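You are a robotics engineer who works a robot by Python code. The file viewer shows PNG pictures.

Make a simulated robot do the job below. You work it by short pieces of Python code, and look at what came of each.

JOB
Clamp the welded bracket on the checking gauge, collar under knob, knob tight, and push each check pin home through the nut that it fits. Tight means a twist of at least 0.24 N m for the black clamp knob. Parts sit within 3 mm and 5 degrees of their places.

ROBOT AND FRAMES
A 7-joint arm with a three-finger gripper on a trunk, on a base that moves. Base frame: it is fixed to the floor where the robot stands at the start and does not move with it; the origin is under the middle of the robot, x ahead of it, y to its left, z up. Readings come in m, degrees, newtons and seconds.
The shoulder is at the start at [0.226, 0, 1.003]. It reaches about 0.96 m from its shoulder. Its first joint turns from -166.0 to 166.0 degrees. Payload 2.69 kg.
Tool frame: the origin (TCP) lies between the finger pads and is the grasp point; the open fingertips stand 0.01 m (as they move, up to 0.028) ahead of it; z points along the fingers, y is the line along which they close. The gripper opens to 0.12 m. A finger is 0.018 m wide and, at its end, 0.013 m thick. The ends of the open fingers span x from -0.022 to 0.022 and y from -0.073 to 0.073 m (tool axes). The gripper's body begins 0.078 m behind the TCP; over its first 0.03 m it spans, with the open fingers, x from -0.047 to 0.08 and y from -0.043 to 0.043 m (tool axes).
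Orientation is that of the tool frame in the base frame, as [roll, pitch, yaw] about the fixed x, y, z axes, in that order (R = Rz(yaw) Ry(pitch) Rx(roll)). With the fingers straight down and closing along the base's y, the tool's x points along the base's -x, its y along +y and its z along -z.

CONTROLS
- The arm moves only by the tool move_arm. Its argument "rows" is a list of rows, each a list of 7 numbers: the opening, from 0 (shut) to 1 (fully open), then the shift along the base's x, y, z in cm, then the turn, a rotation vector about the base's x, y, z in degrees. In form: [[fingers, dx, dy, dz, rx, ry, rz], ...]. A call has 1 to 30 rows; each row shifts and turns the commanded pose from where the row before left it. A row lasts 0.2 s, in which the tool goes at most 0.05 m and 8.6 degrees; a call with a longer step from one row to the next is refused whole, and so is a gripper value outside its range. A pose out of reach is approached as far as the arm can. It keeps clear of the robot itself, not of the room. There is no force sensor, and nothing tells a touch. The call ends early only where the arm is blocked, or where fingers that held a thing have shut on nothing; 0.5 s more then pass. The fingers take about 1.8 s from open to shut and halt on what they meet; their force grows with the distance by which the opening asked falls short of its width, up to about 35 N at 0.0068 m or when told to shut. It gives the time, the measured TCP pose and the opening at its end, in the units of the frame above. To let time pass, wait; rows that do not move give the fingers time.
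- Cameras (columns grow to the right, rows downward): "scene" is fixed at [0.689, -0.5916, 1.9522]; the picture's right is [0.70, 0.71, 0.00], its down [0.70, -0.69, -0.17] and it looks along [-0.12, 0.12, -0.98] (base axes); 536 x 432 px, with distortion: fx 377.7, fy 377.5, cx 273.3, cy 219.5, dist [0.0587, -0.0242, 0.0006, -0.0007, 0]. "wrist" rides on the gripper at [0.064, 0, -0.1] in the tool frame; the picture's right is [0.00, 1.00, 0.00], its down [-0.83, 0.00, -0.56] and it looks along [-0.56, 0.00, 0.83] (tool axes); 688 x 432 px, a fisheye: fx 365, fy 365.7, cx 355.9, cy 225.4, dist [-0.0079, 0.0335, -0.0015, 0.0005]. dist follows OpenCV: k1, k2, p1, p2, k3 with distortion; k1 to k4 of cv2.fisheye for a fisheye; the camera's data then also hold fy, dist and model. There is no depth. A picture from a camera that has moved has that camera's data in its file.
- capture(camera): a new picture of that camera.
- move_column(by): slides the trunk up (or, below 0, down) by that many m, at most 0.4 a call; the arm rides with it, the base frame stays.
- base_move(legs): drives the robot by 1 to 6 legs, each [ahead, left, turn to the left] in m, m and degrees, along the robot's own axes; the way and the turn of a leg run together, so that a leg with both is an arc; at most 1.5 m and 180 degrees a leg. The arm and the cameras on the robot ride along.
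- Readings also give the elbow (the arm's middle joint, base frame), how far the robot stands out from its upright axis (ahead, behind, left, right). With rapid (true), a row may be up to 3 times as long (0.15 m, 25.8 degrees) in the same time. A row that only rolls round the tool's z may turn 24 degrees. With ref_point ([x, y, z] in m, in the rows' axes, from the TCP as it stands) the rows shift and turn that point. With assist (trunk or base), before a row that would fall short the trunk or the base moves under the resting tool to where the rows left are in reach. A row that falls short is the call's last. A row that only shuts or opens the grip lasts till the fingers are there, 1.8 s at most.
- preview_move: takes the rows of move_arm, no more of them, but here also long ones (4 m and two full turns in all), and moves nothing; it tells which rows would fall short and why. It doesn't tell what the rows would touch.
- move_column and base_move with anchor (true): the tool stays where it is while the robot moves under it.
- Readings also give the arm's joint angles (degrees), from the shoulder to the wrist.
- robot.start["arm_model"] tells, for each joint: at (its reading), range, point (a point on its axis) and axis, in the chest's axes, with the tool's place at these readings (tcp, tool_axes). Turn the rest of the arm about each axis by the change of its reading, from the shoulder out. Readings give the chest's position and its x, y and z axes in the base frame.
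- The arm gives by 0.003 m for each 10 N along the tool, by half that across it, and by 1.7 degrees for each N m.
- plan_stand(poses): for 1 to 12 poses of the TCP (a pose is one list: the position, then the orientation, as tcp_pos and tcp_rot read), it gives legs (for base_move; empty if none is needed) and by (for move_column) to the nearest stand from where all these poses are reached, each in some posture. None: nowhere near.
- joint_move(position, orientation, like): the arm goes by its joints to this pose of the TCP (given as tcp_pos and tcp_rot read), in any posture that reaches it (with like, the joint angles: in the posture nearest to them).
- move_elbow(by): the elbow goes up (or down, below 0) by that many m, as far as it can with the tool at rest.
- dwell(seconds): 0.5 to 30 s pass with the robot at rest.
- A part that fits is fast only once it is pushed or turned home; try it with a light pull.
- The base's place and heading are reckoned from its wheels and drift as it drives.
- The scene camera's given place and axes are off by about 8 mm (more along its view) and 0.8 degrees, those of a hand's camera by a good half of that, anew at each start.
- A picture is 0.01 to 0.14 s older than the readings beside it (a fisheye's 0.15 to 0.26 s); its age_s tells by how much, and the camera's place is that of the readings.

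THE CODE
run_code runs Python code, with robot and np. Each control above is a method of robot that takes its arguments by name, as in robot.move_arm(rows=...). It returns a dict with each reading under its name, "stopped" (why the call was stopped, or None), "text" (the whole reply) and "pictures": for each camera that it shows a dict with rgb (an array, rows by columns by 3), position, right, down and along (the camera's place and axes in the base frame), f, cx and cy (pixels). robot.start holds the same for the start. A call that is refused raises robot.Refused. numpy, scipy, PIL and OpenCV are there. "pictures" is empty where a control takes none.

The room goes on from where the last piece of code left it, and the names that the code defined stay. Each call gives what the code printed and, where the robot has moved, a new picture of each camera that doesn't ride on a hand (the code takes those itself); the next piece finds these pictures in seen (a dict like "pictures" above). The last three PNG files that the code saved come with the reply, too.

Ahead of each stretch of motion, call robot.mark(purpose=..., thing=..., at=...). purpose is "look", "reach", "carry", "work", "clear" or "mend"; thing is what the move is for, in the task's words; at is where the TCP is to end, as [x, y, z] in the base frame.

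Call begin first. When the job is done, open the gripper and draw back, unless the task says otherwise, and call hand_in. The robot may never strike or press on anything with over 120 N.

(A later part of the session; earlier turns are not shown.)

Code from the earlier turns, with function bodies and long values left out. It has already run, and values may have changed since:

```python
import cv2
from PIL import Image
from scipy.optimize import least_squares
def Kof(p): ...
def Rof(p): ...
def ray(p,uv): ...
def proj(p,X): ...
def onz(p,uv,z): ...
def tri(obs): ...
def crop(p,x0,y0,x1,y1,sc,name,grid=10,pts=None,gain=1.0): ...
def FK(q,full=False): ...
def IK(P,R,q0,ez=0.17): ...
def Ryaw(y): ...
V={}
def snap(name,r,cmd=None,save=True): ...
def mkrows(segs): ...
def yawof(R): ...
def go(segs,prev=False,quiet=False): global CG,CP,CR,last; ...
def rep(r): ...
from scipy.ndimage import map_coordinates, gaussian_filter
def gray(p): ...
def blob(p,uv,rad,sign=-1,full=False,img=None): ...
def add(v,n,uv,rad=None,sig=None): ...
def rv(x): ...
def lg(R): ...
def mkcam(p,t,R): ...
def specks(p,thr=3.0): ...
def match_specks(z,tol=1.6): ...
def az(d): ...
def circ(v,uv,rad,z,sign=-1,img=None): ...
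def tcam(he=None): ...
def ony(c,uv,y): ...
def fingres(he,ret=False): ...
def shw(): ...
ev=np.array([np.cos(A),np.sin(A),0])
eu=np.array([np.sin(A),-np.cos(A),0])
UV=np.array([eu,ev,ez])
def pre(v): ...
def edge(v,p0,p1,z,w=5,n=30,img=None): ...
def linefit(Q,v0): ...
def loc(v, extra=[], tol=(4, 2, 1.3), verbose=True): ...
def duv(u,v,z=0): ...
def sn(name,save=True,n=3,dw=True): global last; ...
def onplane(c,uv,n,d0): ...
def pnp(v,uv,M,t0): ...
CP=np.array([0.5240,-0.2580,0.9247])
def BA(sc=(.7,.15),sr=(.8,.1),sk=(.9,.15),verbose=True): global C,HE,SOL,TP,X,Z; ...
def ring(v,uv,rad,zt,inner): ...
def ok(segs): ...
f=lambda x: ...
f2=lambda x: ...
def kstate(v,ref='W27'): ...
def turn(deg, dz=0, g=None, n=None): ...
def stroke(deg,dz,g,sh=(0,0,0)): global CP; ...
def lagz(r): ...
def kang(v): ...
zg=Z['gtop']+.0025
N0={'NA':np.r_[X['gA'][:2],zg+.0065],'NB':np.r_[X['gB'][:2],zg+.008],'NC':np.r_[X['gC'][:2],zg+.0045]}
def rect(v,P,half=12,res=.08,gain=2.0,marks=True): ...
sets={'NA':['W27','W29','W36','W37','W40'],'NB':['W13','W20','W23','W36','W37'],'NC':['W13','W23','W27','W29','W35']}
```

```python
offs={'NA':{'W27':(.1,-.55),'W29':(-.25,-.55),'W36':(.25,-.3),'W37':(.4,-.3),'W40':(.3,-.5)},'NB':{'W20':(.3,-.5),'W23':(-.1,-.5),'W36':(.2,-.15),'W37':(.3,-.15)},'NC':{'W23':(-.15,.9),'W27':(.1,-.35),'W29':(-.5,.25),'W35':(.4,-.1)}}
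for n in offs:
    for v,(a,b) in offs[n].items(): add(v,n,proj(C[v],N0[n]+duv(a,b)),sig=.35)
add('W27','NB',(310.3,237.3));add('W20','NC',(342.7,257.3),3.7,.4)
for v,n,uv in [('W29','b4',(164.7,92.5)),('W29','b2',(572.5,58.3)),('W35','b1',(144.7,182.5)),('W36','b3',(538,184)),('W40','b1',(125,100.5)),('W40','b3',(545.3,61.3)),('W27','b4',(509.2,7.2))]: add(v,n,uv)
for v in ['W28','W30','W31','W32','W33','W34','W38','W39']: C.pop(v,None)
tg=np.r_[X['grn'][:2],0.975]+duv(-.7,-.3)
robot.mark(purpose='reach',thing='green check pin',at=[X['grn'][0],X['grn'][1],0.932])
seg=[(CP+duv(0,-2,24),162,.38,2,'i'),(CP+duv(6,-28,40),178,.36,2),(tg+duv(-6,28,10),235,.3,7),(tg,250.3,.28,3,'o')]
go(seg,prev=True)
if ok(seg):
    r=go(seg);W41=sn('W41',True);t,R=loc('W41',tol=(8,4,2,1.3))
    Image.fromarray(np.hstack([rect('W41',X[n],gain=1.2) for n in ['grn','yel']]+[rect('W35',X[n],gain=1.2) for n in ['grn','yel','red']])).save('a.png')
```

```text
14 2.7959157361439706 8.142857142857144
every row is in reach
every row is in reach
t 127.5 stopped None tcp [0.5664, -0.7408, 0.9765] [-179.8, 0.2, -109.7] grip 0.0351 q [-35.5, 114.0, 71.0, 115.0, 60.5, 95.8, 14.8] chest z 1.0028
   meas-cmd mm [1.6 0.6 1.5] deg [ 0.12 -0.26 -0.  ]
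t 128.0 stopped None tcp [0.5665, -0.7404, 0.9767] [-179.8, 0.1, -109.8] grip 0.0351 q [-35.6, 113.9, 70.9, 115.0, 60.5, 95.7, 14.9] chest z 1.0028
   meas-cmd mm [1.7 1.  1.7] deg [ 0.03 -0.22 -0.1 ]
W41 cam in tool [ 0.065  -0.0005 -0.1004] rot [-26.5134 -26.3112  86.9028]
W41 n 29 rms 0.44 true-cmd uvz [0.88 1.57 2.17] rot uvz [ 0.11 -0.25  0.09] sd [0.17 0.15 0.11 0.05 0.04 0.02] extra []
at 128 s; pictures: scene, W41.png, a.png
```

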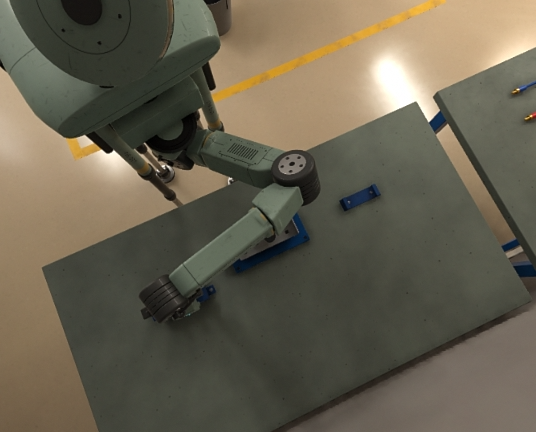

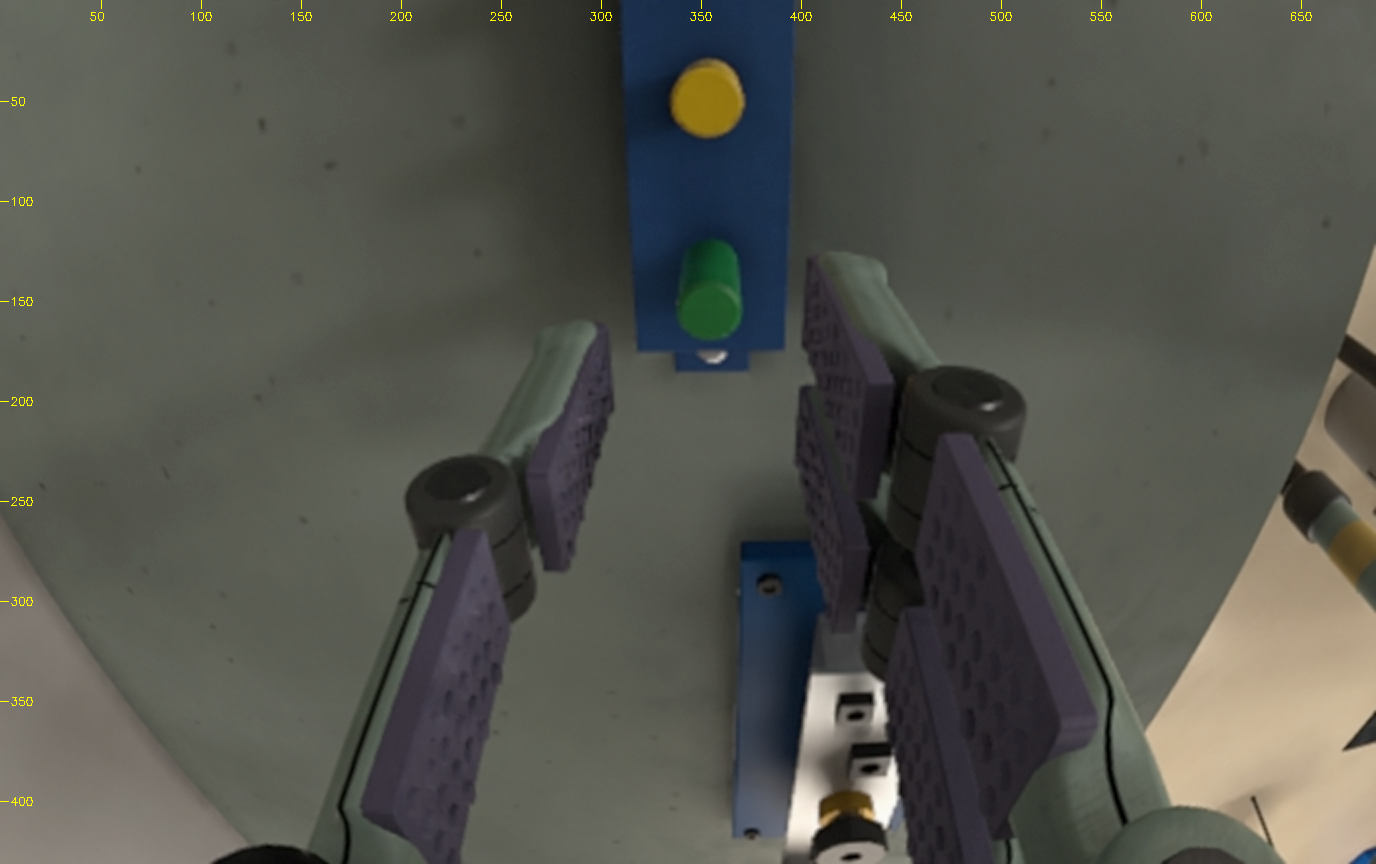

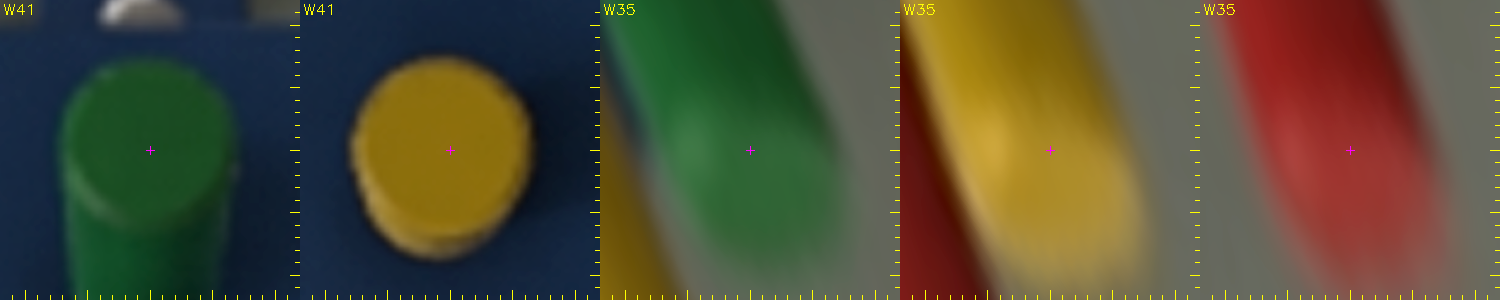

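```python
for v,n,o_,sg in [('W41','grn',(-.15,.35),.4),('W41','yel',(-.6,.35),.4),('W35','grn',(1,-3),.7),('W35','yel',(.7,-3.2),.7),('W35','red',(.7,-3.2),.7)]: add(v,n,proj(C[v],X[n]+duv(*o_)),sig=sg)
add('W41','b2',(384.5,293.3));add('W41','NA',(428.3,357.7),3,.4);add('W41','NB',(435.5,384.3),3,.4)
add('W41','KT',(425,428.3),sig=.5);add('W40','KT',(349.8,205.6),sig=.5);add('W36','KT',(354.5,203.2),sig=.5);add('W37','KT',(352.7,204.2),sig=.5)
match_specks(Z['tab'],2);BA(verbose=False);match_specks(Z['tab']);BA(verbose=['W27','W29','W35','W36','W37','W40','W41']);shw()
for n in ['NA','NB','NC','gA','gB','gC','KT']: print(n,(UV@(X[n]-X['stud'])*1000).round(2))
c=C['W41'];vg=X['grn']@ev
print('head bottom',onplane(c,(355.5,119.3),ev,vg-.007),'rack end',onplane(c,(355,175),ev,vg+.0225))
crop(W41,385,330,465,432,12,'a.png',gain=1.6);
```

```text
133 specks
cost 874.9 n 1600 HE [-2.1   1.56  4.98 -0.03  0.15  0.52] +- [0.18 0.1  0.64 0.03 0.03 0.04]
off [ 0.1   0.75  0.6   0.01 -0.08 -0.18] off2 [ 0.8   0.25  0.91  0.09 -0.05 -0.11] base [ 0.16 -0.13 -0.12] {'bolt': (0.8745, 0.7), 'brtop': (0.8821, 0.7), 'gtop': (0.9013, 0.7), 'pintop': (0.9245, 0.7), 'tab': (0.8593, 0.7)}
132 specks
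cost 651.4 n 1598 HE [-2.28  1.53  5.33 -0.04  0.14  0.5 ] +- [0.17 0.1  0.64 0.02 0.03 0.04]
off [ 0.06  0.68  0.59  0.01 -0.07 -0.18] off2 [ 0.92  0.14  1.06  0.11  0.01 -0.11] base [ 0.12 -0.14 -0.13] {'bolt': (0.8741, 0.7), 'brtop': (0.8817, 0.7), 'gtop': (0.901, 0.7), 'pintop': (0.9242, 0.7), 'tab': (0.8589, 0.7)}
W27 [ 0.39  0.74  1.1   0.11  0.01 -0.09] 39 rms 0.22 []
W29 [ 0.99 -0.11  2.58  0.03 -0.19  0.26] 19 rms 0.24 []
W35 [ 0.79 -0.66  0.68 -0.16  0.38 -0.02] 31 rms 0.14 []
W36 [ 1.52 -0.5   1.37 -0.06  0.14  0.76] 28 rms 0.2 []
W37 [ 0.98 -0.15  1.35 -0.08 -0.07  0.25] 28 rms 0.23 []
W40 [ 0.94  0.74  1.17 -0.26  0.1   0.31] 32 rms 0.27 []
W41 [ 1.38  0.96  1.98  0.01 -0.25  0.08] 39 rms 0.18 []
H [ 0.6897 -0.2058  0.8817]; KT [ 0.5902 -0.4897  0.9329]; L1 [ 0.6584 -0.2619  0.8817]; L2 [ 0.6883 -0.1766  0.8817]; NA [ 0.5701 -0.5678  0.9104]; NB [ 0.572  -0.5294  0.9117]; NC [ 0.6131 -0.445   0.9091]; b1 [ 0.5155 -0.5848  0.8741]; b2 [ 0.589  -0.6107  0.8741]; b3 [ 0.5845 -0.3878  0.8741]; b4 [ 0.6584 -0.4139  0.8741]; c1 [ 0.5401 -0.5742  0.901 ]; c2 [ 0.5762 -0.5869  0.901 ]; c3 [ 0.5952 -0.4174  0.901 ]; c4 [ 0.6316 -0.43    0.901 ]; col [ 0.5175 -0.2313  0.8688]; gA [ 0.5701 -0.5677  0.901 ]; gB [ 0.572  -0.5291  0.901 ]; gC [ 0.6132 -0.4448  0.901 ]; grn [ 0.5655 -0.7413  0.9242]; k1 [ 0.6809 -0.307   0.8817]; k2 [ 0.6331 -0.2901  0.8817]; knob [ 0.787  -0.867   0.8773]; nA [ 0.6695 -0.2843  0.8889]; nB [ 0.6717 -0.2448  0.8893]; nC [ 0.7135 -0.1596  0.8858]; red [ 0.5356 -0.8264  0.9242]; stud [ 0.5903 -0.4894  0.9219]; yel [ 0.5507 -0.7836  0.9242]; 
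NA [  7.2  -80.63 -11.57]
NB [ -3.89 -43.81 -10.27]
NC [  6.67  49.51 -12.87]
gA [  7.13 -80.5  -20.96]
gB [ -4.02 -43.48 -20.96]
gC [  6.72  49.68 -20.96]
KT [-0.03 -0.25 10.92]
head bottom [ 0.5628 -0.7478  0.8941] rack end [ 0.573  -0.7201  0.8975]
at 128 s; pictures: a.png
```

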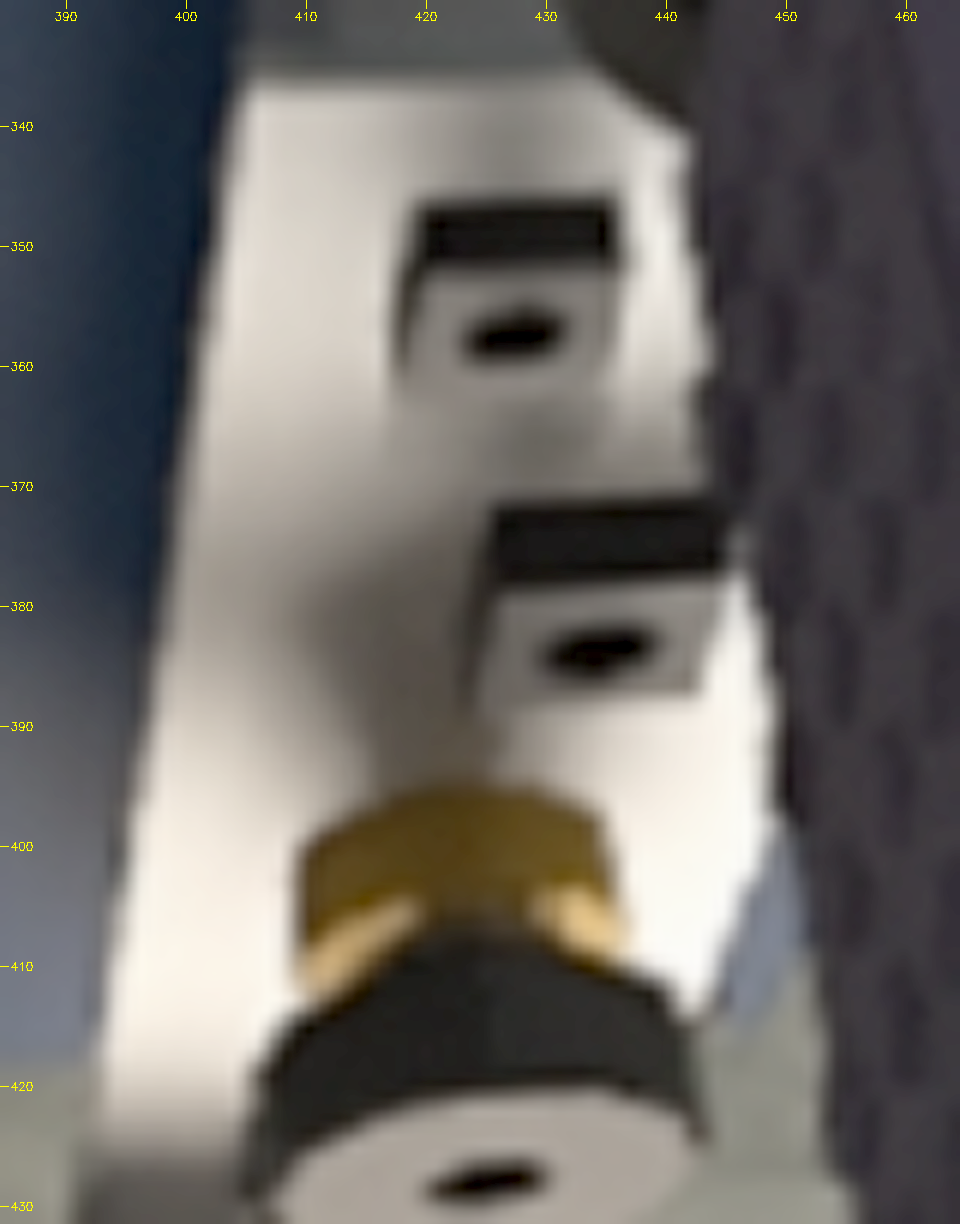

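```python
def headtop(v,col,zt,x0=(0,0)):
    # fit the far half of the head's top rim (14 mm) in the tool frame
    im=V[v]['rgb'].astype(float);m={'grn':im[...,1]-np.maximum(im[...,0],im[...,2]),'yel':np.minimum(im[...,0],im[...,1])-im[...,2],'red':im[...,0]-np.maximum(im[...,1],im[...,2])}[col]
    c=tcam();cen=np.array(x0,float)
    for it in range(2):
        P=[]
        for a in np.radians(np.arange(100,261,5)):
            rr=np.arange(3,11,.05);Q=np.c_[cen[0]+rr*np.cos(a),cen[1]+rr*np.sin(a),zt*1000+0*rr];uv=proj(c,Q/1000);val=map_coordinates(m,[uv[:,1],uv[:,0]],order=1)
            h=(np.median(val[:20])+np.median(val[-20:]))/2;P.append(Q[np.argmax(val<h),:2])
        P=np.array(P);o=least_squares(lambda x:np.r_[np.linalg.norm(P-x[:2],axis=1)-x[2],(x[2]-7)*3],np.r_[cen,7],loss='soft_l1',f_scale=.1);cen=o.x[:2]
    return o.x
off=np.array([.0012,.0006,.0016])
tg=np.r_[X['grn'][:2],0.929]+duv(.6,0)-off
r=go([(tg,None,.24,5,'io')])
W42=sn('W42',False);t,R=loc('W42');pt=R.T@(X['grn']-t);print('pin in tool',pt*1000,headtop('W42','grn',pt[2]))
crop(W42,270,110,440,270,7,'a.png',gain=1.6,pts=[proj(C['W42'],X['grn'])]);
```

```text
t 129.6 stopped None tcp [0.566, -0.7412, 0.9298] [-179.9, 0.1, -109.7] grip 0.029 q [-35.5, 111.0, 75.9, 118.9, 65.1, 91.5, 13.4] chest z 1.0028
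   meas-cmd mm [1.2 0.9 2.4] deg [ 0.06 -0.13 -0.  ]
t 130.1 stopped None tcp [0.5661, -0.7412, 0.9299] [-179.9, 0.1, -109.7] grip 0.029 q [-35.4, 111.0, 75.9, 118.9, 65.0, 91.5, 13.4] chest z 1.0028
   meas-cmd mm [1.3 0.9 2.5] deg [ 0.06 -0.13 -0.  ]
W42 cam in tool [ 0.0649 -0.0003 -0.0968] rot [-26.4955 -26.3734  86.868 ]
W42 n 26 rms 0.32 true-cmd uvz [1.41 1.15 1.4 ] rot uvz [ 0.08 -0.14  0.13] sd [0.14 0.11 0.09 0.05 0.04 0.02] extra []
pin in tool [0.1961 1.093  4.5603] [0.068  1.0676 6.9093]
at 130 s; pictures: scene, a.png
```

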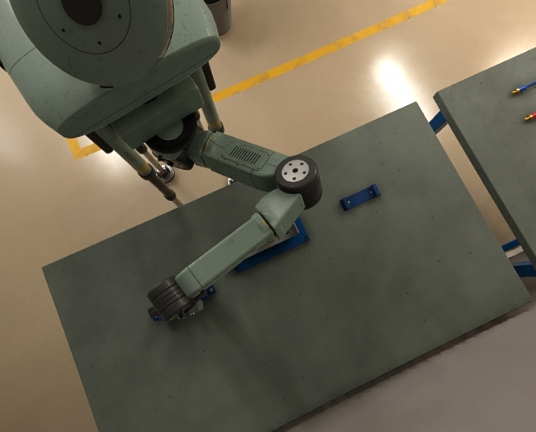

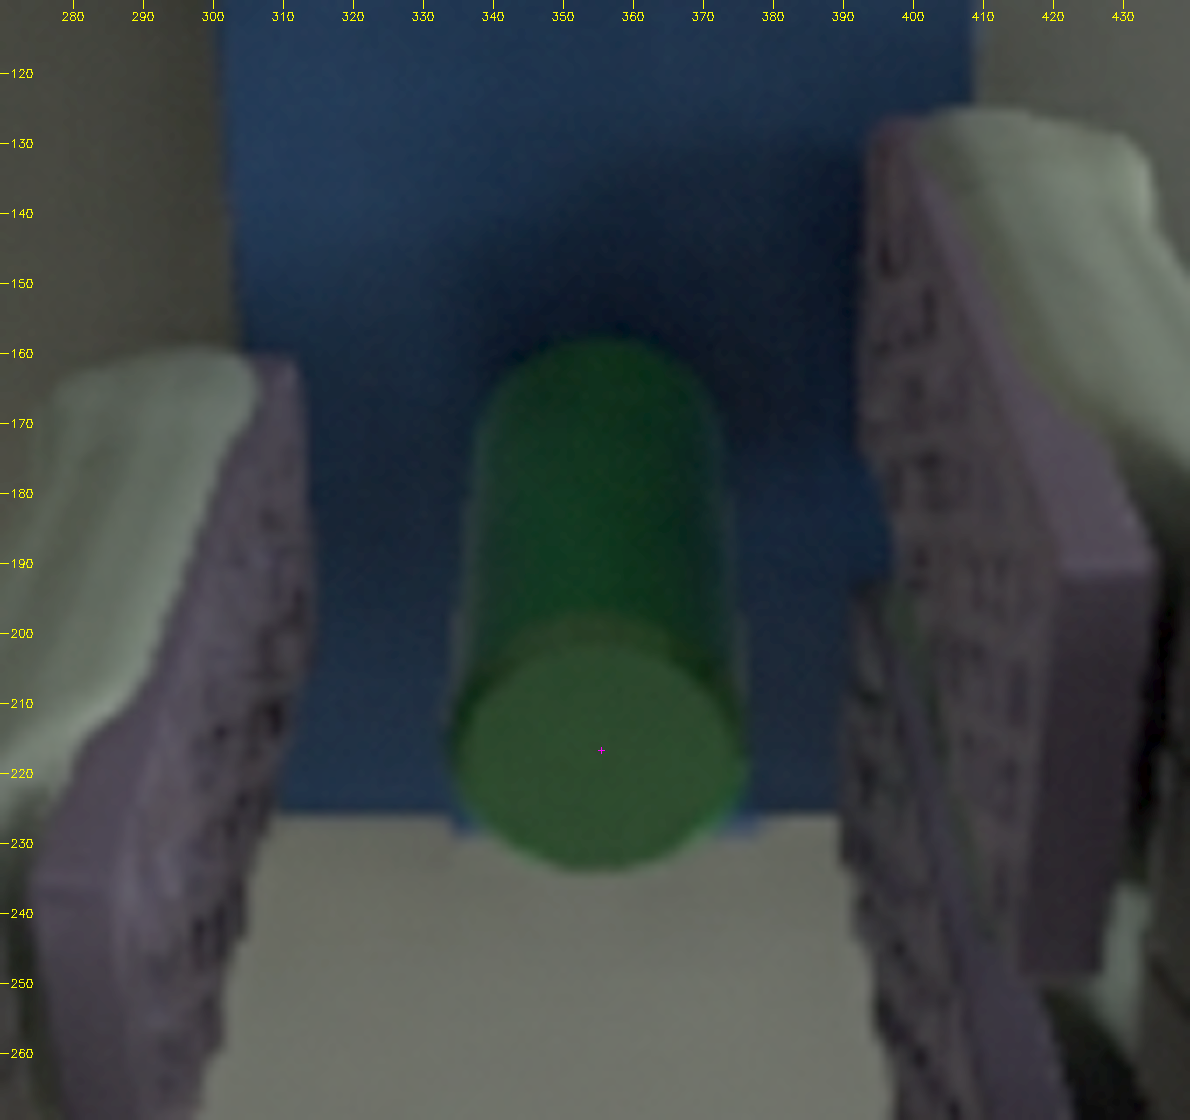

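```python
r=go([(None,None,.075,1)])
robot.mark(purpose='carry',thing='green check pin',at=list(CP+duv(0,0,52)))
if .011<r['grip_width']<.015:
    r=go([(CP+duv(0,0,52),None,None,6,'io')])
W43=sn('W43',False);t,R=loc('W43');print(headtop('W43','grn',pt[2]))
crop(W43,305,95,405,245,9,'a.png',gain=1.6);
```

```text
t 131.1 stopped None tcp [0.566, -0.7412, 0.9299] [-179.9, 0.1, -109.7] grip 0.0124 q [-35.4, 111.0, 75.9, 118.9, 65.0, 91.5, 13.4] chest z 1.0028
   meas-cmd mm [1.2 0.9 2.5] deg [ 0.06 -0.13 -0.  ]
t 132.7 stopped None tcp [0.5657, -0.7419, 0.9805] [-179.9, 0.1, -109.7] grip 0.0124 q [-35.5, 114.1, 70.6, 114.5, 60.1, 96.1, 14.9] chest z 1.0028
   meas-cmd mm [0.9 0.2 1.1] deg [ 0.06 -0.13 -0.  ]
t 133.2 stopped None tcp [0.5657, -0.742, 0.9802] [-179.9, 0.1, -109.7] grip 0.0124 q [-35.4, 114.1, 70.7, 114.5, 60.1, 96.1, 14.9] chest z 1.0028
   meas-cmd mm [0.9 0.1 0.8] deg [ 0.06 -0.13 -0.  ]
W43 cam in tool [ 0.065  -0.0007 -0.1002] rot [-26.3964 -26.3442  86.8809]
W43 n 38 rms 0.37 true-cmd uvz [0.84 1.14 1.25] rot uvz [ 0.1  -0.16  0.11] sd [0.15 0.13 0.1  0.04 0.03 0.02] extra []
[0.3519 0.971  7.0519]
at 133 s; pictures: scene, a.png
```

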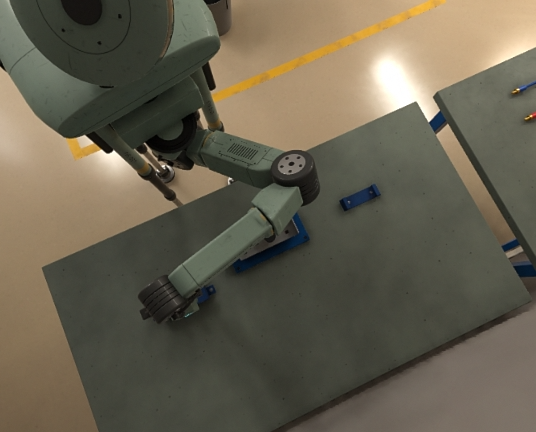

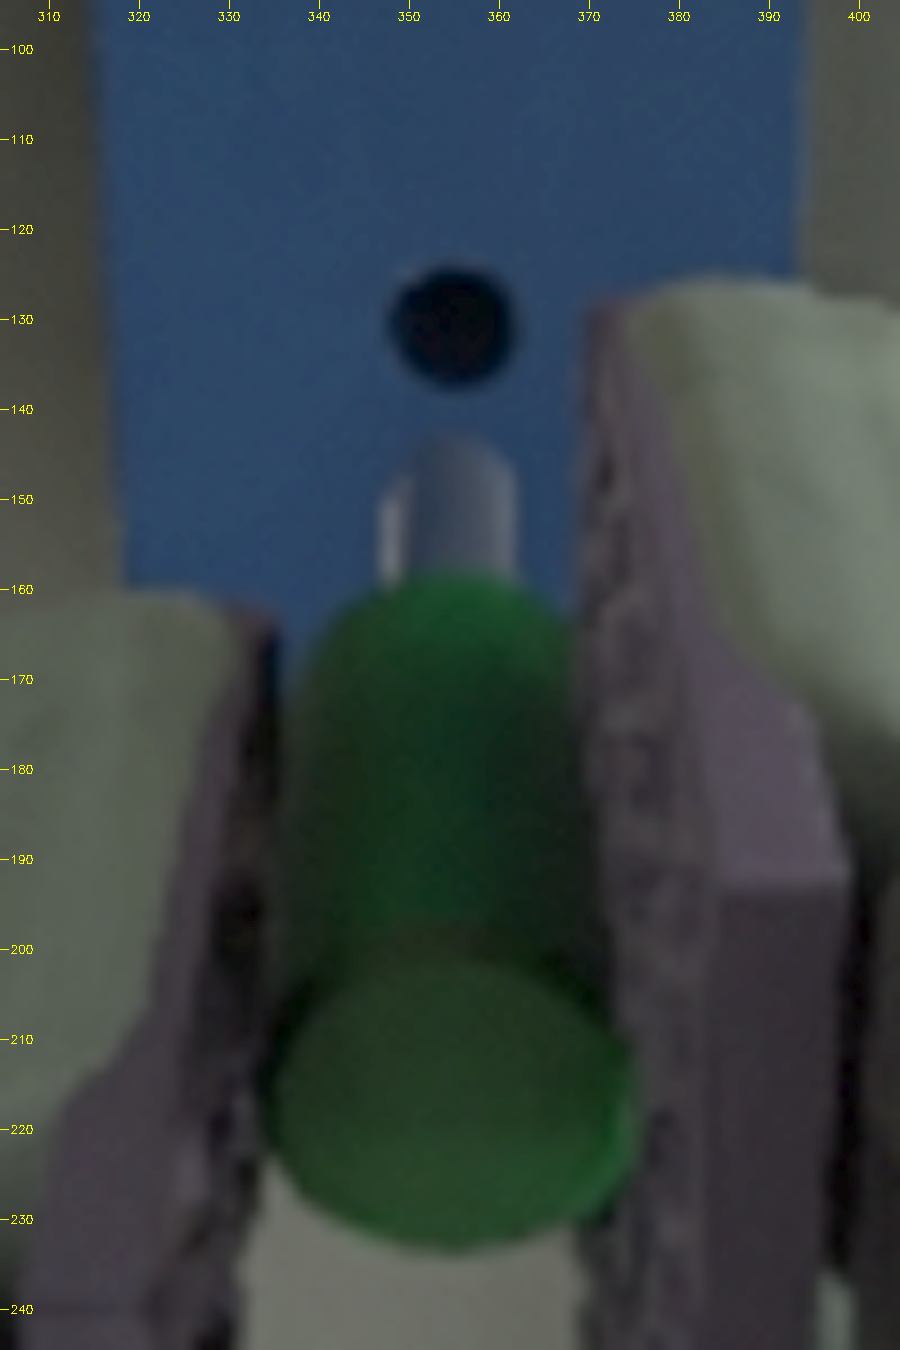

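```python
def shank(v,rows,x0=0.0):
    im=V[v]['rgb'].astype(float);m=im[...,0];c=tcam();out=[]
    for y in rows:
        xs=np.arange(338,370,.05);val=map_coordinates(m,[0*xs+y,xs],order=3);g=np.gradient(val);n=len(xs)//2
        a=xs[np.argmax(g[:n-40])];b=xs[n+40+np.argmin(g[n+40:-50])]
        P=onplane(c,((a+b)/2,y),np.array([1.,0,0]),x0);d=np.linalg.norm(P-c['position'])
        out.append((y,a,b,P[1]*1000,P[2]*1000,(b-a)/365*d*1000))
    return np.array(out)
print(shank('W43',[150,152,154,156]))
ex=np.array([1.,0,0]);print('tip near edge',onplane(tcam(),(354.5,142.5),ex,.0032),'head bottom',onplane(tcam(),(354.5,157.7),ex,.0071))
print('rack hole',circ('W43',(355,130.5),7,.8942),X['grn'])
tip=np.array([0.0,0.001,0.0625])
tg=np.r_[X['NA'][:2],X['NA'][2]+tip[2]+.005]+duv(.9,0)-duv(.9,.8,1.1)
robot.mark(purpose='carry',thing='green check pin',at=list(tg))
seg=[((CP+tg)/2+duv(0,0,8),None,None,3,'i'),(tg+duv(2,-6,4),None,None,3),(tg,None,None,2,'o')]
if ok(seg):
    r=go(seg);W44=sn('W44',False);t,R=loc('W44');print(headtop('W44','grn',pt[2]));print('tip - nut',UV@(t+R@tip-X['NA'])*1000)
    crop(W44,315,105,395,185,14,'a.png',gain=1.6,pts=[proj(C['W44'],X['NA']),proj(tcam(),tip)]);
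```

```text
[[150.     346.95   361.65     0.5307  61.6396   6.7385]
 [152.     346.85   361.7      0.53    59.2107   6.7156]
 [154.     346.9    361.65     0.5405  56.8462   6.582 ]
 [156.     346.95   361.6      0.5507  54.5435   6.452 ]]
tip near edge [0.0032 0.0006 0.0629] head bottom [0.0071 0.0008 0.0359]
rack hole (array([ 0.5653, -0.7416]), np.float64(7.36), np.float64(0.1)) [ 0.5655 -0.7413  0.9242]
every row is in reach
t 135.3 stopped None tcp [0.5711, -0.5687, 0.9773] [-179.9, 0.0, -109.7] grip 0.0124 q [-65.6, 107.3, 61.0, 127.0, 58.4, 100.9, 30.8] chest z 1.0025
   meas-cmd mm [ 1.2 -0.1  0.5] deg [-0.03 -0.09  0.  ]
t 135.8 stopped None tcp [0.5711, -0.5684, 0.9773] [-180.0, 0.1, -109.7] grip 0.0124 q [-65.6, 107.3, 61.0, 127.0, 58.4, 101.0, 30.8] chest z 1.0025
   meas-cmd mm [1.2 0.2 0.5] deg [ 0.09 -0.03  0.  ]
W44 cam in tool [ 0.0646 -0.0014 -0.0984] rot [-26.5112 -26.4605  86.7736]
W44 n 21 rms 0.35 true-cmd uvz [1.25 0.91 0.89] rot uvz [ 0.07 -0.12  0.11] sd [0.22 0.22 0.21 0.07 0.05 0.03] extra []
[0.2459 0.9185 6.9873]
tip - nut [0.3791 0.1823 4.7885]
at 136 s; pictures: scene, a.png
```

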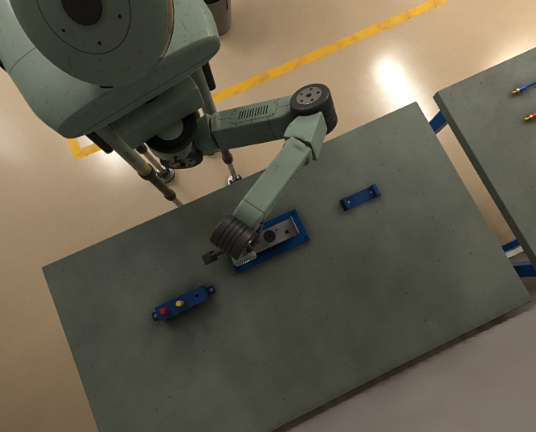

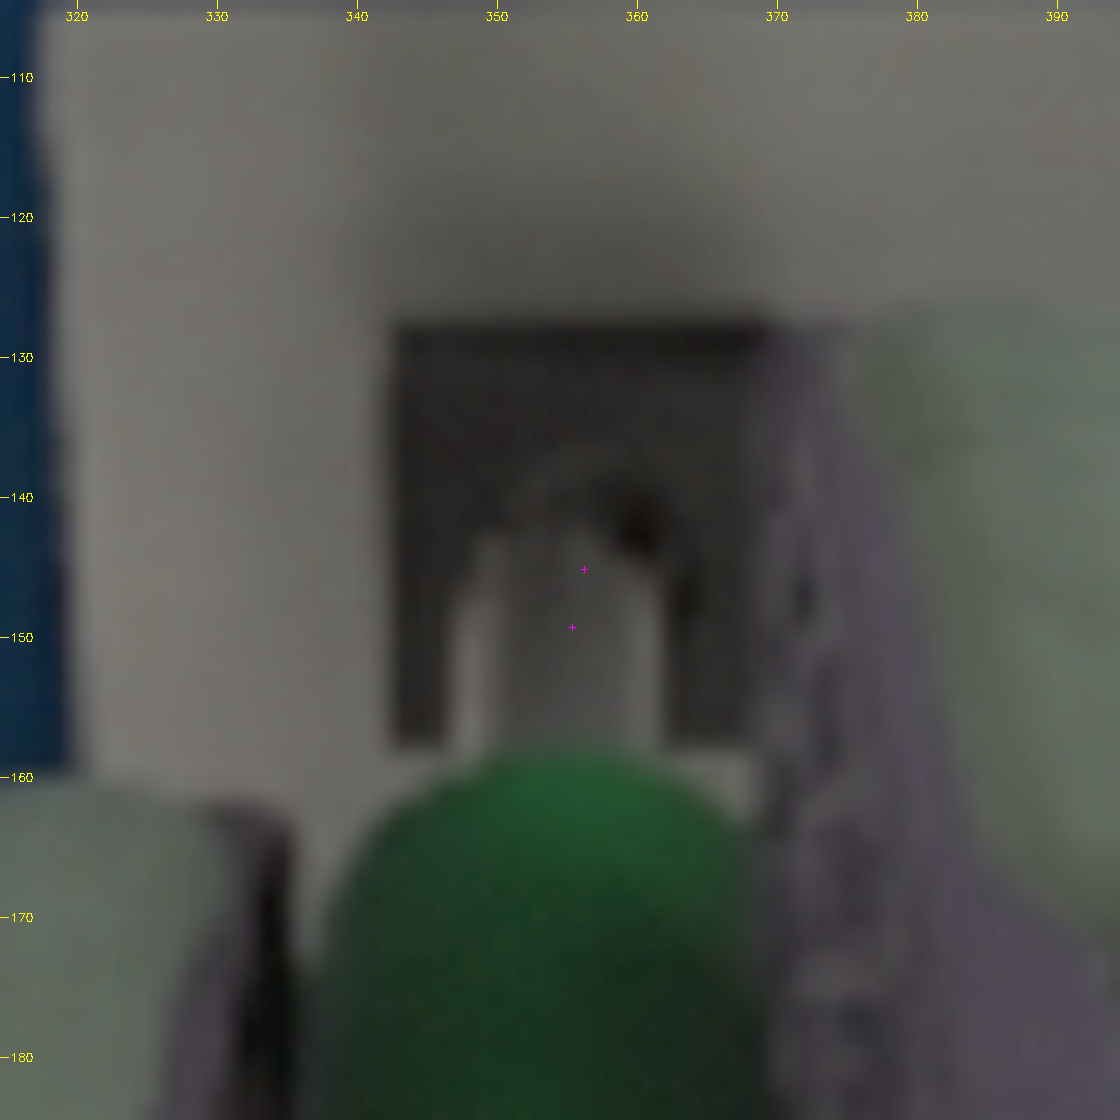

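```python
tip=np.array([0.00025,0.00053,0.0625])
NW={'NA':13.4,'NB':16.7,'NC':9.8}
def nutview(v,n,name='a.png'):
    h=NW[n]/2;pts=[proj(C[v],X[n]+duv(a*h,b*h)) for a in(-1,1) for b in(-1,1)]+[proj(C[v],np.r_[X[n][:2],Z['gtop']+.003]+duv(a*h,-h)) for a in(-1,1)]
    crop(V[v],315,105,395,195,12,name,gain=1.8,pts=pts+[proj(C[v],X[n]),proj(tcam(),tip)])
def pstate(v,n,col):
    t,R=loc(v);print('head',headtop(v,col,pt[2]));e=UV@(t+R@tip-X[n])*1000;print('tip - nut',e.round(2));nutview(v,n);return e
r=go([(CP+duv(-.95,-.15,-3),None,None,2)])
W45=sn('W45',False);e=pstate('W45','NA','grn')
```

```text
t 136.3 stopped None tcp [0.57, -0.5679, 0.9763] [-180.0, 0.1, -109.7] grip 0.0124 q [-65.8, 107.2, 61.0, 127.3, 58.5, 100.9, 30.8] chest z 1.0025
   meas-cmd mm [1.1 0.5 2.5] deg [ 0.09 -0.03  0.  ]
t 136.8 stopped None tcp [0.5701, -0.5679, 0.9761] [-180.0, 0.1, -109.7] grip 0.0124 q [-65.8, 107.2, 61.1, 127.3, 58.5, 100.9, 30.7] chest z 1.0025
   meas-cmd mm [1.2 0.5 2.3] deg [ 0.09 -0.03  0.  ]
W45 cam in tool [ 0.0645 -0.0005 -0.0986] rot [-26.4022 -26.5032  86.9012]
W45 n 18 rms 0.41 true-cmd uvz [1.42 1.36 2.39] rot uvz [ 0.06 -0.11  0.14] sd [0.24 0.26 0.26 0.08 0.06 0.04] extra []
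head [0.2931 0.8682 6.9951]
tip - nut [0.07 0.22 3.29]
at 137 s; pictures: scene, a.png
```

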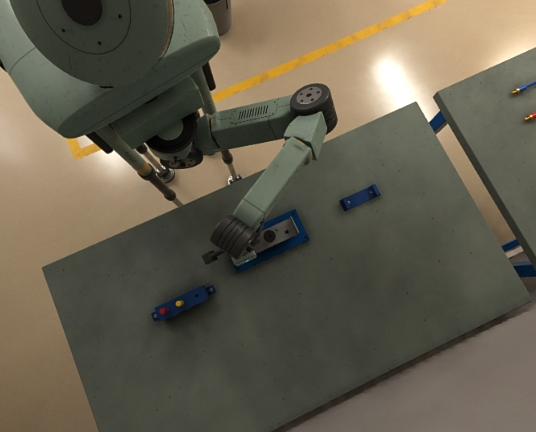

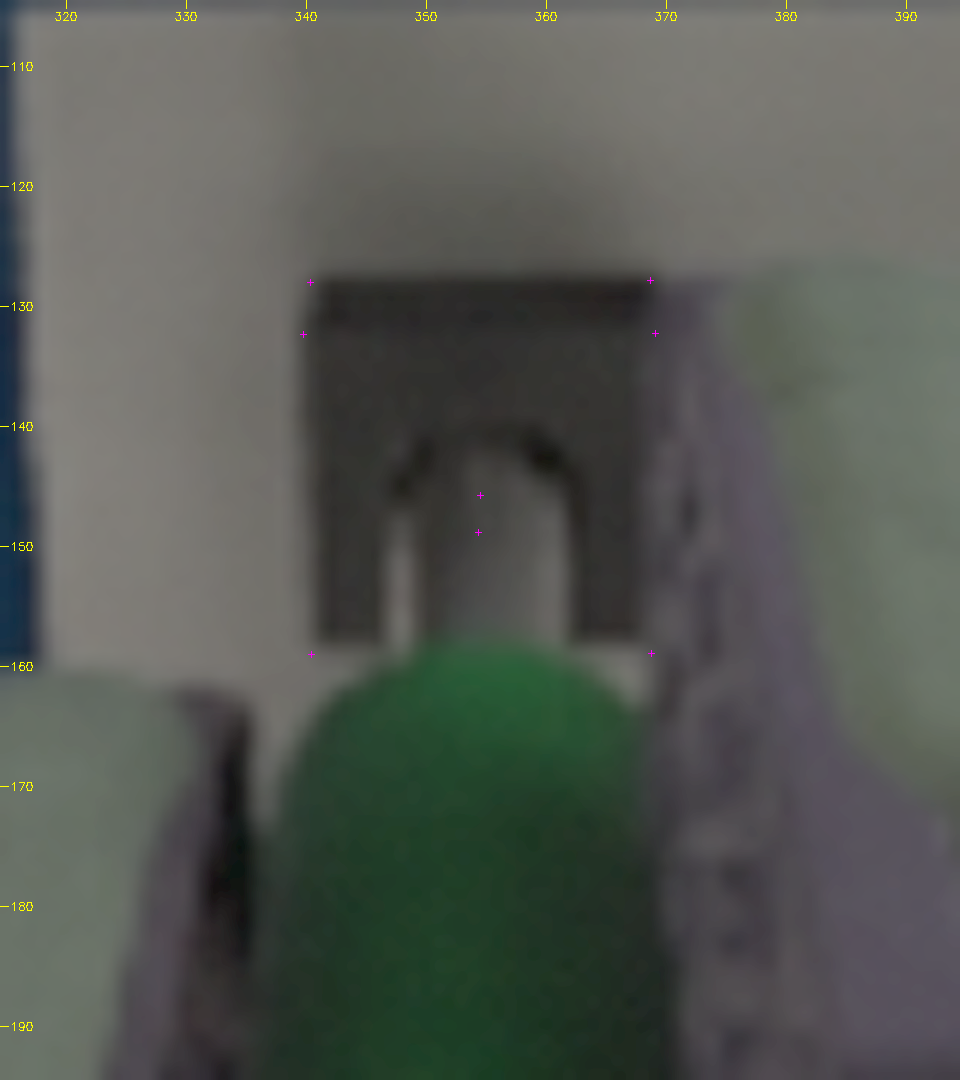

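```python
robot.mark(purpose='work',thing='green check pin',at=list(CP+duv(0,-.5,-31)))
r=go([(CP+duv(-.05,-.5,-.5),None,None,1),(CP+duv(-.05,-.5,-5),None,None,2)])
W46=sn('W46',False);e=pstate('W46','NA','grn')
```

```text
t 137.7 stopped None tcp [0.5694, -0.5699, 0.9695] [-180.0, 0.1, -109.7] grip 0.0124 q [-65.7, 106.9, 61.7, 127.9, 59.1, 100.4, 30.4] chest z 1.0025
   meas-cmd mm [ 0.7 -1.   0.7] deg [ 0.09 -0.03  0.  ]
t 138.2 stopped None tcp [0.5694, -0.5699, 0.9695] [-180.0, 0.1, -109.7] grip 0.0124 q [-65.8, 106.9, 61.7, 128.0, 59.1, 100.4, 30.4] chest z 1.0025
   meas-cmd mm [ 0.7 -1.   0.7] deg [ 0.09 -0.03  0.  ]
W46 cam in tool [ 0.0637 -0.0009 -0.0988] rot [-26.338  -26.5207  86.789 ]
W46 n 19 rms 0.41 true-cmd uvz [1.03 0.91 1.55] rot uvz [ 0.12 -0.13  0.14] sd [0.22 0.22 0.21 0.07 0.05 0.04] extra []
head [0.2616 0.8763 6.9882]
tip - nut [-0.36 -0.65 -2.55]
at 138 s; pictures: scene, a.png
```

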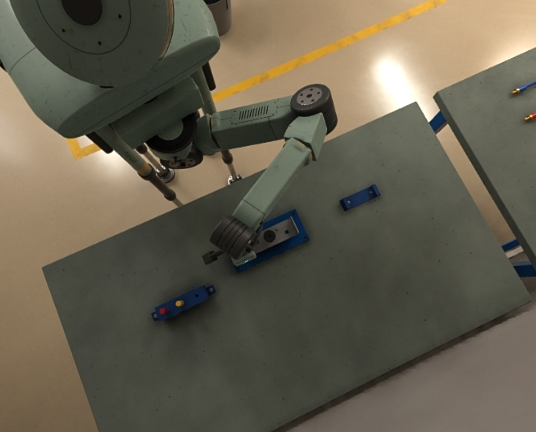

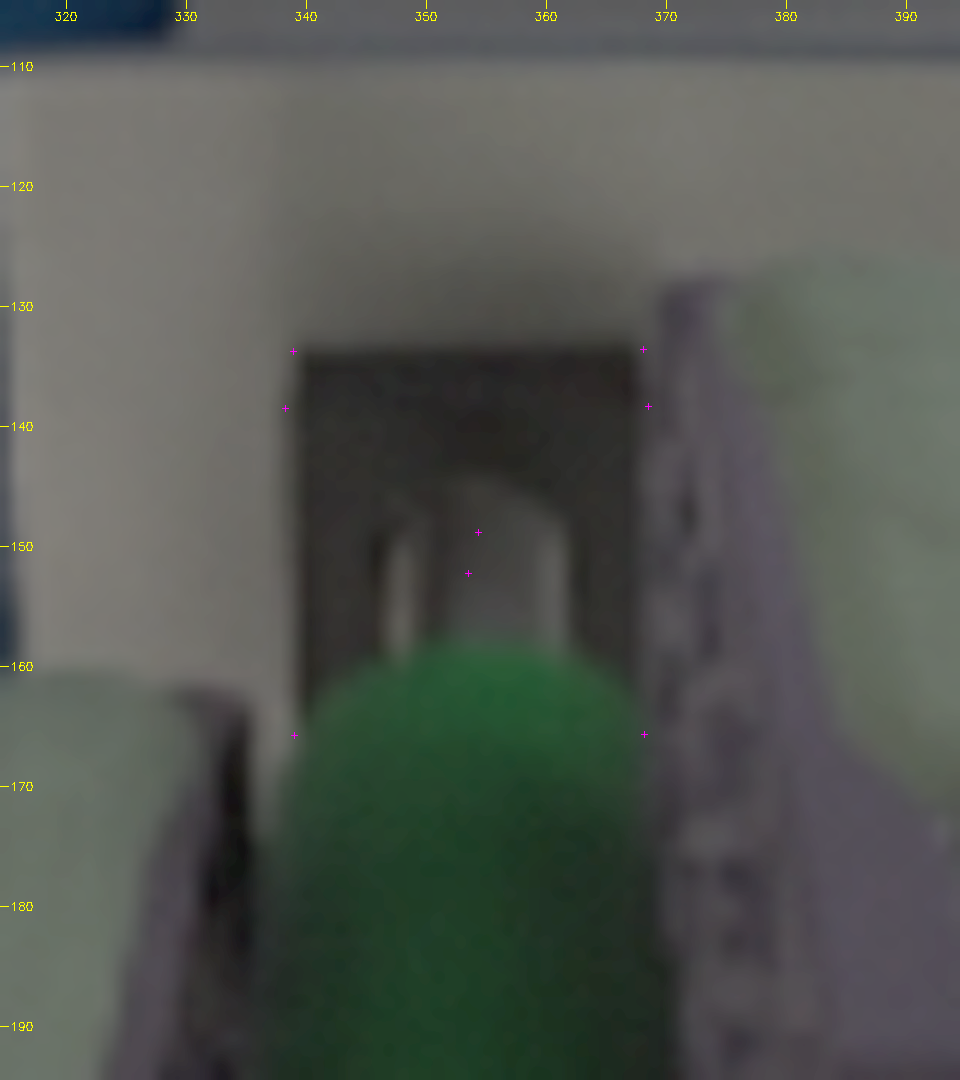

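```python
r=go([(CP+duv(.25,.3,-5),None,None,2),(CP+duv(.45,.3,-27.5),None,None,6,'o')])
W47=sn('W47',False);e=pstate('W47','NA','grn')
t,R=TP['W47'];print('pin top above nut',(t+R@np.r_[.00026,.0009,pt[2]]-X['NA'])[2]*1000)
crop(W47,295,130,415,260,9,'a.png',gain=1.8);
```

```text
t 140.0 stopped None tcp [0.5707, -0.5681, 0.9464] [-179.8, 0.2, -109.6] grip 0.0124 q [-66.0, 105.2, 64.5, 130.2, 62.0, 98.5, 30.0] chest z 1.0028
   meas-cmd mm [1.5 0.6 5.1] deg [ 0.12 -0.26  0.1 ]
t 140.5 stopped None tcp [0.5707, -0.5681, 0.9463] [-179.8, 0.1, -109.7] grip 0.0124 q [-66.0, 105.2, 64.5, 130.2, 62.0, 98.5, 30.0] chest z 1.0026
   meas-cmd mm [1.5 0.6 5. ] deg [ 0.03 -0.22 -0.  ]
W47 cam in tool [ 0.0668 -0.0012 -0.0992] rot [-26.4084 -26.4424  86.7607]
W47 n 19 rms 0.41 true-cmd uvz [0.69 1.09 5.19] rot uvz [ 0.02 -0.25  0.13] sd [0.2  0.22 0.21 0.08 0.05 0.04] extra []
head [0.2213 0.7455 6.9991]
tip - nut [ -0.12  -0.29 -26.41]
pin top above nut 31.530119500091214
at 141 s; pictures: scene, a.png
```

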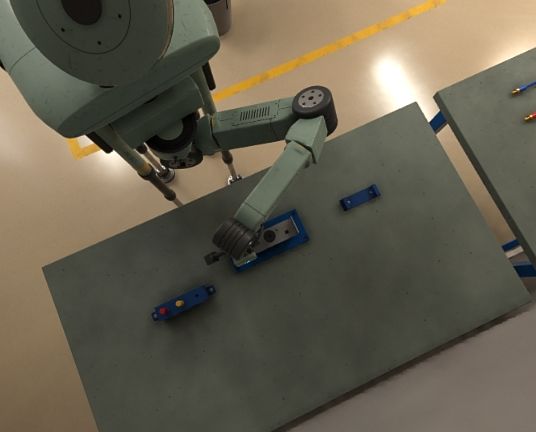

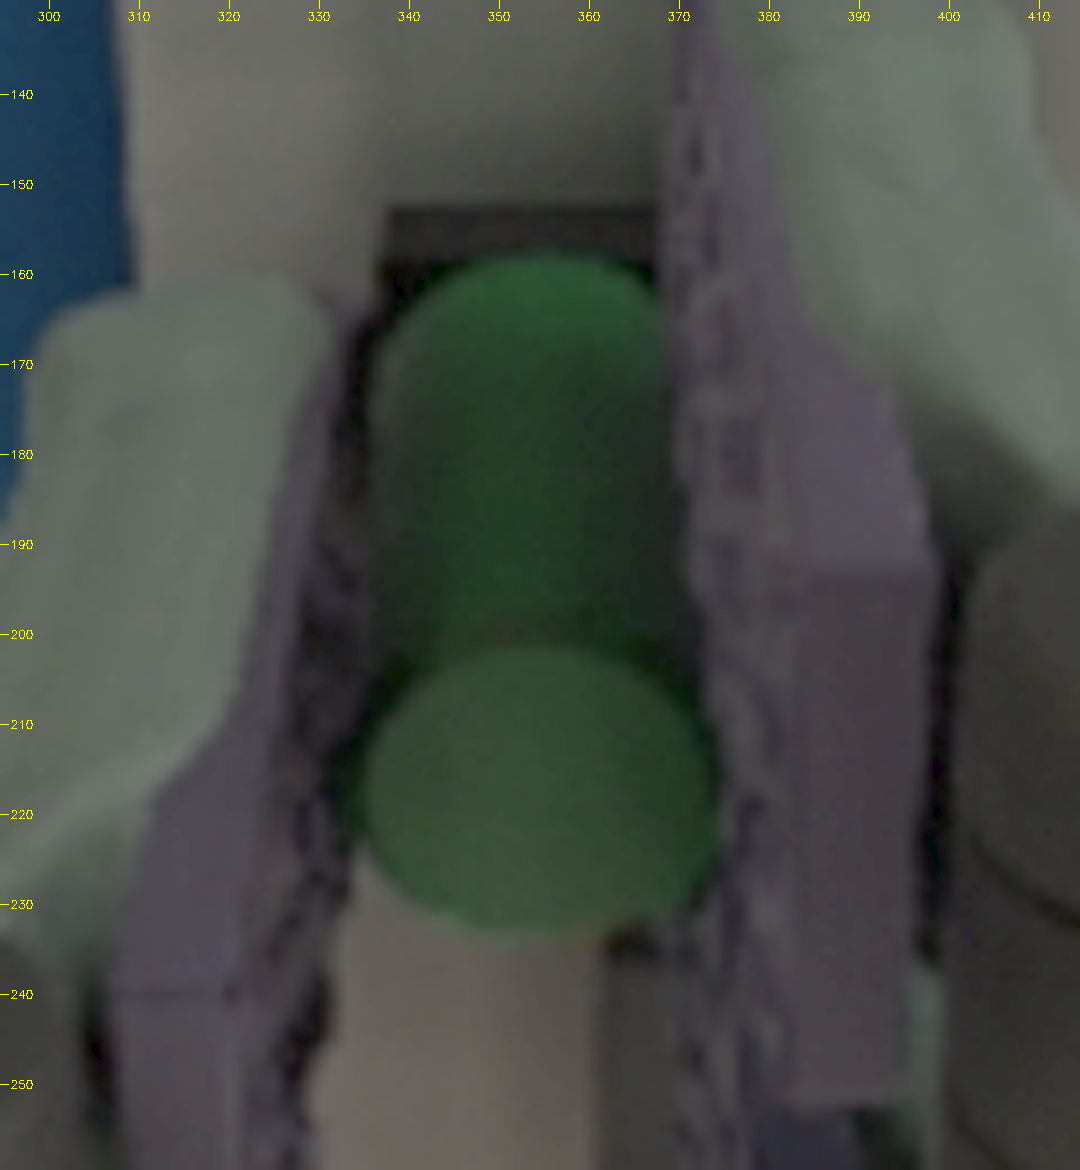

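```python
r=go([(CP+duv(0,0,5.5),None,None,2)])
W48=sn('W48',False);e=pstate('W48','NA','grn')
t,R=TP['W48'];print('pin top above nut',(t+R@np.r_[.00026,.0009,pt[2]]-X['NA'])[2]*1000)
Image.fromarray(np.hstack([crop(V[v],315,135,395,245,9,None,gain=1.8) for v in ['W47','W48']])).save('a.png')
```

```text
t 141.3 stopped None tcp [0.5701, -0.5678, 0.9483] [-179.9, 0.1, -109.7] grip 0.0124 q [-66.0, 105.3, 64.2, 130.0, 61.6, 98.7, 30.0] chest z 1.0024
   meas-cmd mm [0.9 0.9 1.5] deg [ 0.06 -0.13 -0.  ]
t 141.8 stopped None tcp [0.5701, -0.5678, 0.9484] [-179.9, 0.1, -109.7] grip 0.0124 q [-66.0, 105.3, 64.2, 130.0, 61.6, 98.7, 30.0] chest z 1.0025
   meas-cmd mm [0.9 0.9 1.6] deg [ 0.06 -0.13 -0.  ]
W48 cam in tool [ 0.0655 -0.0002 -0.0996] rot [-26.4652 -26.3133  86.9668]
W48 n 17 rms 0.4 true-cmd uvz [0.8  1.07 1.73] rot uvz [ 0.02 -0.15  0.12] sd [0.2  0.23 0.21 0.09 0.06 0.04] extra []
head [0.1375 0.8404 7.0009]
tip - nut [ -0.11  -0.31 -24.37]
pin top above nut 33.565306009214815
at 142 s; pictures: scene, a.png
```

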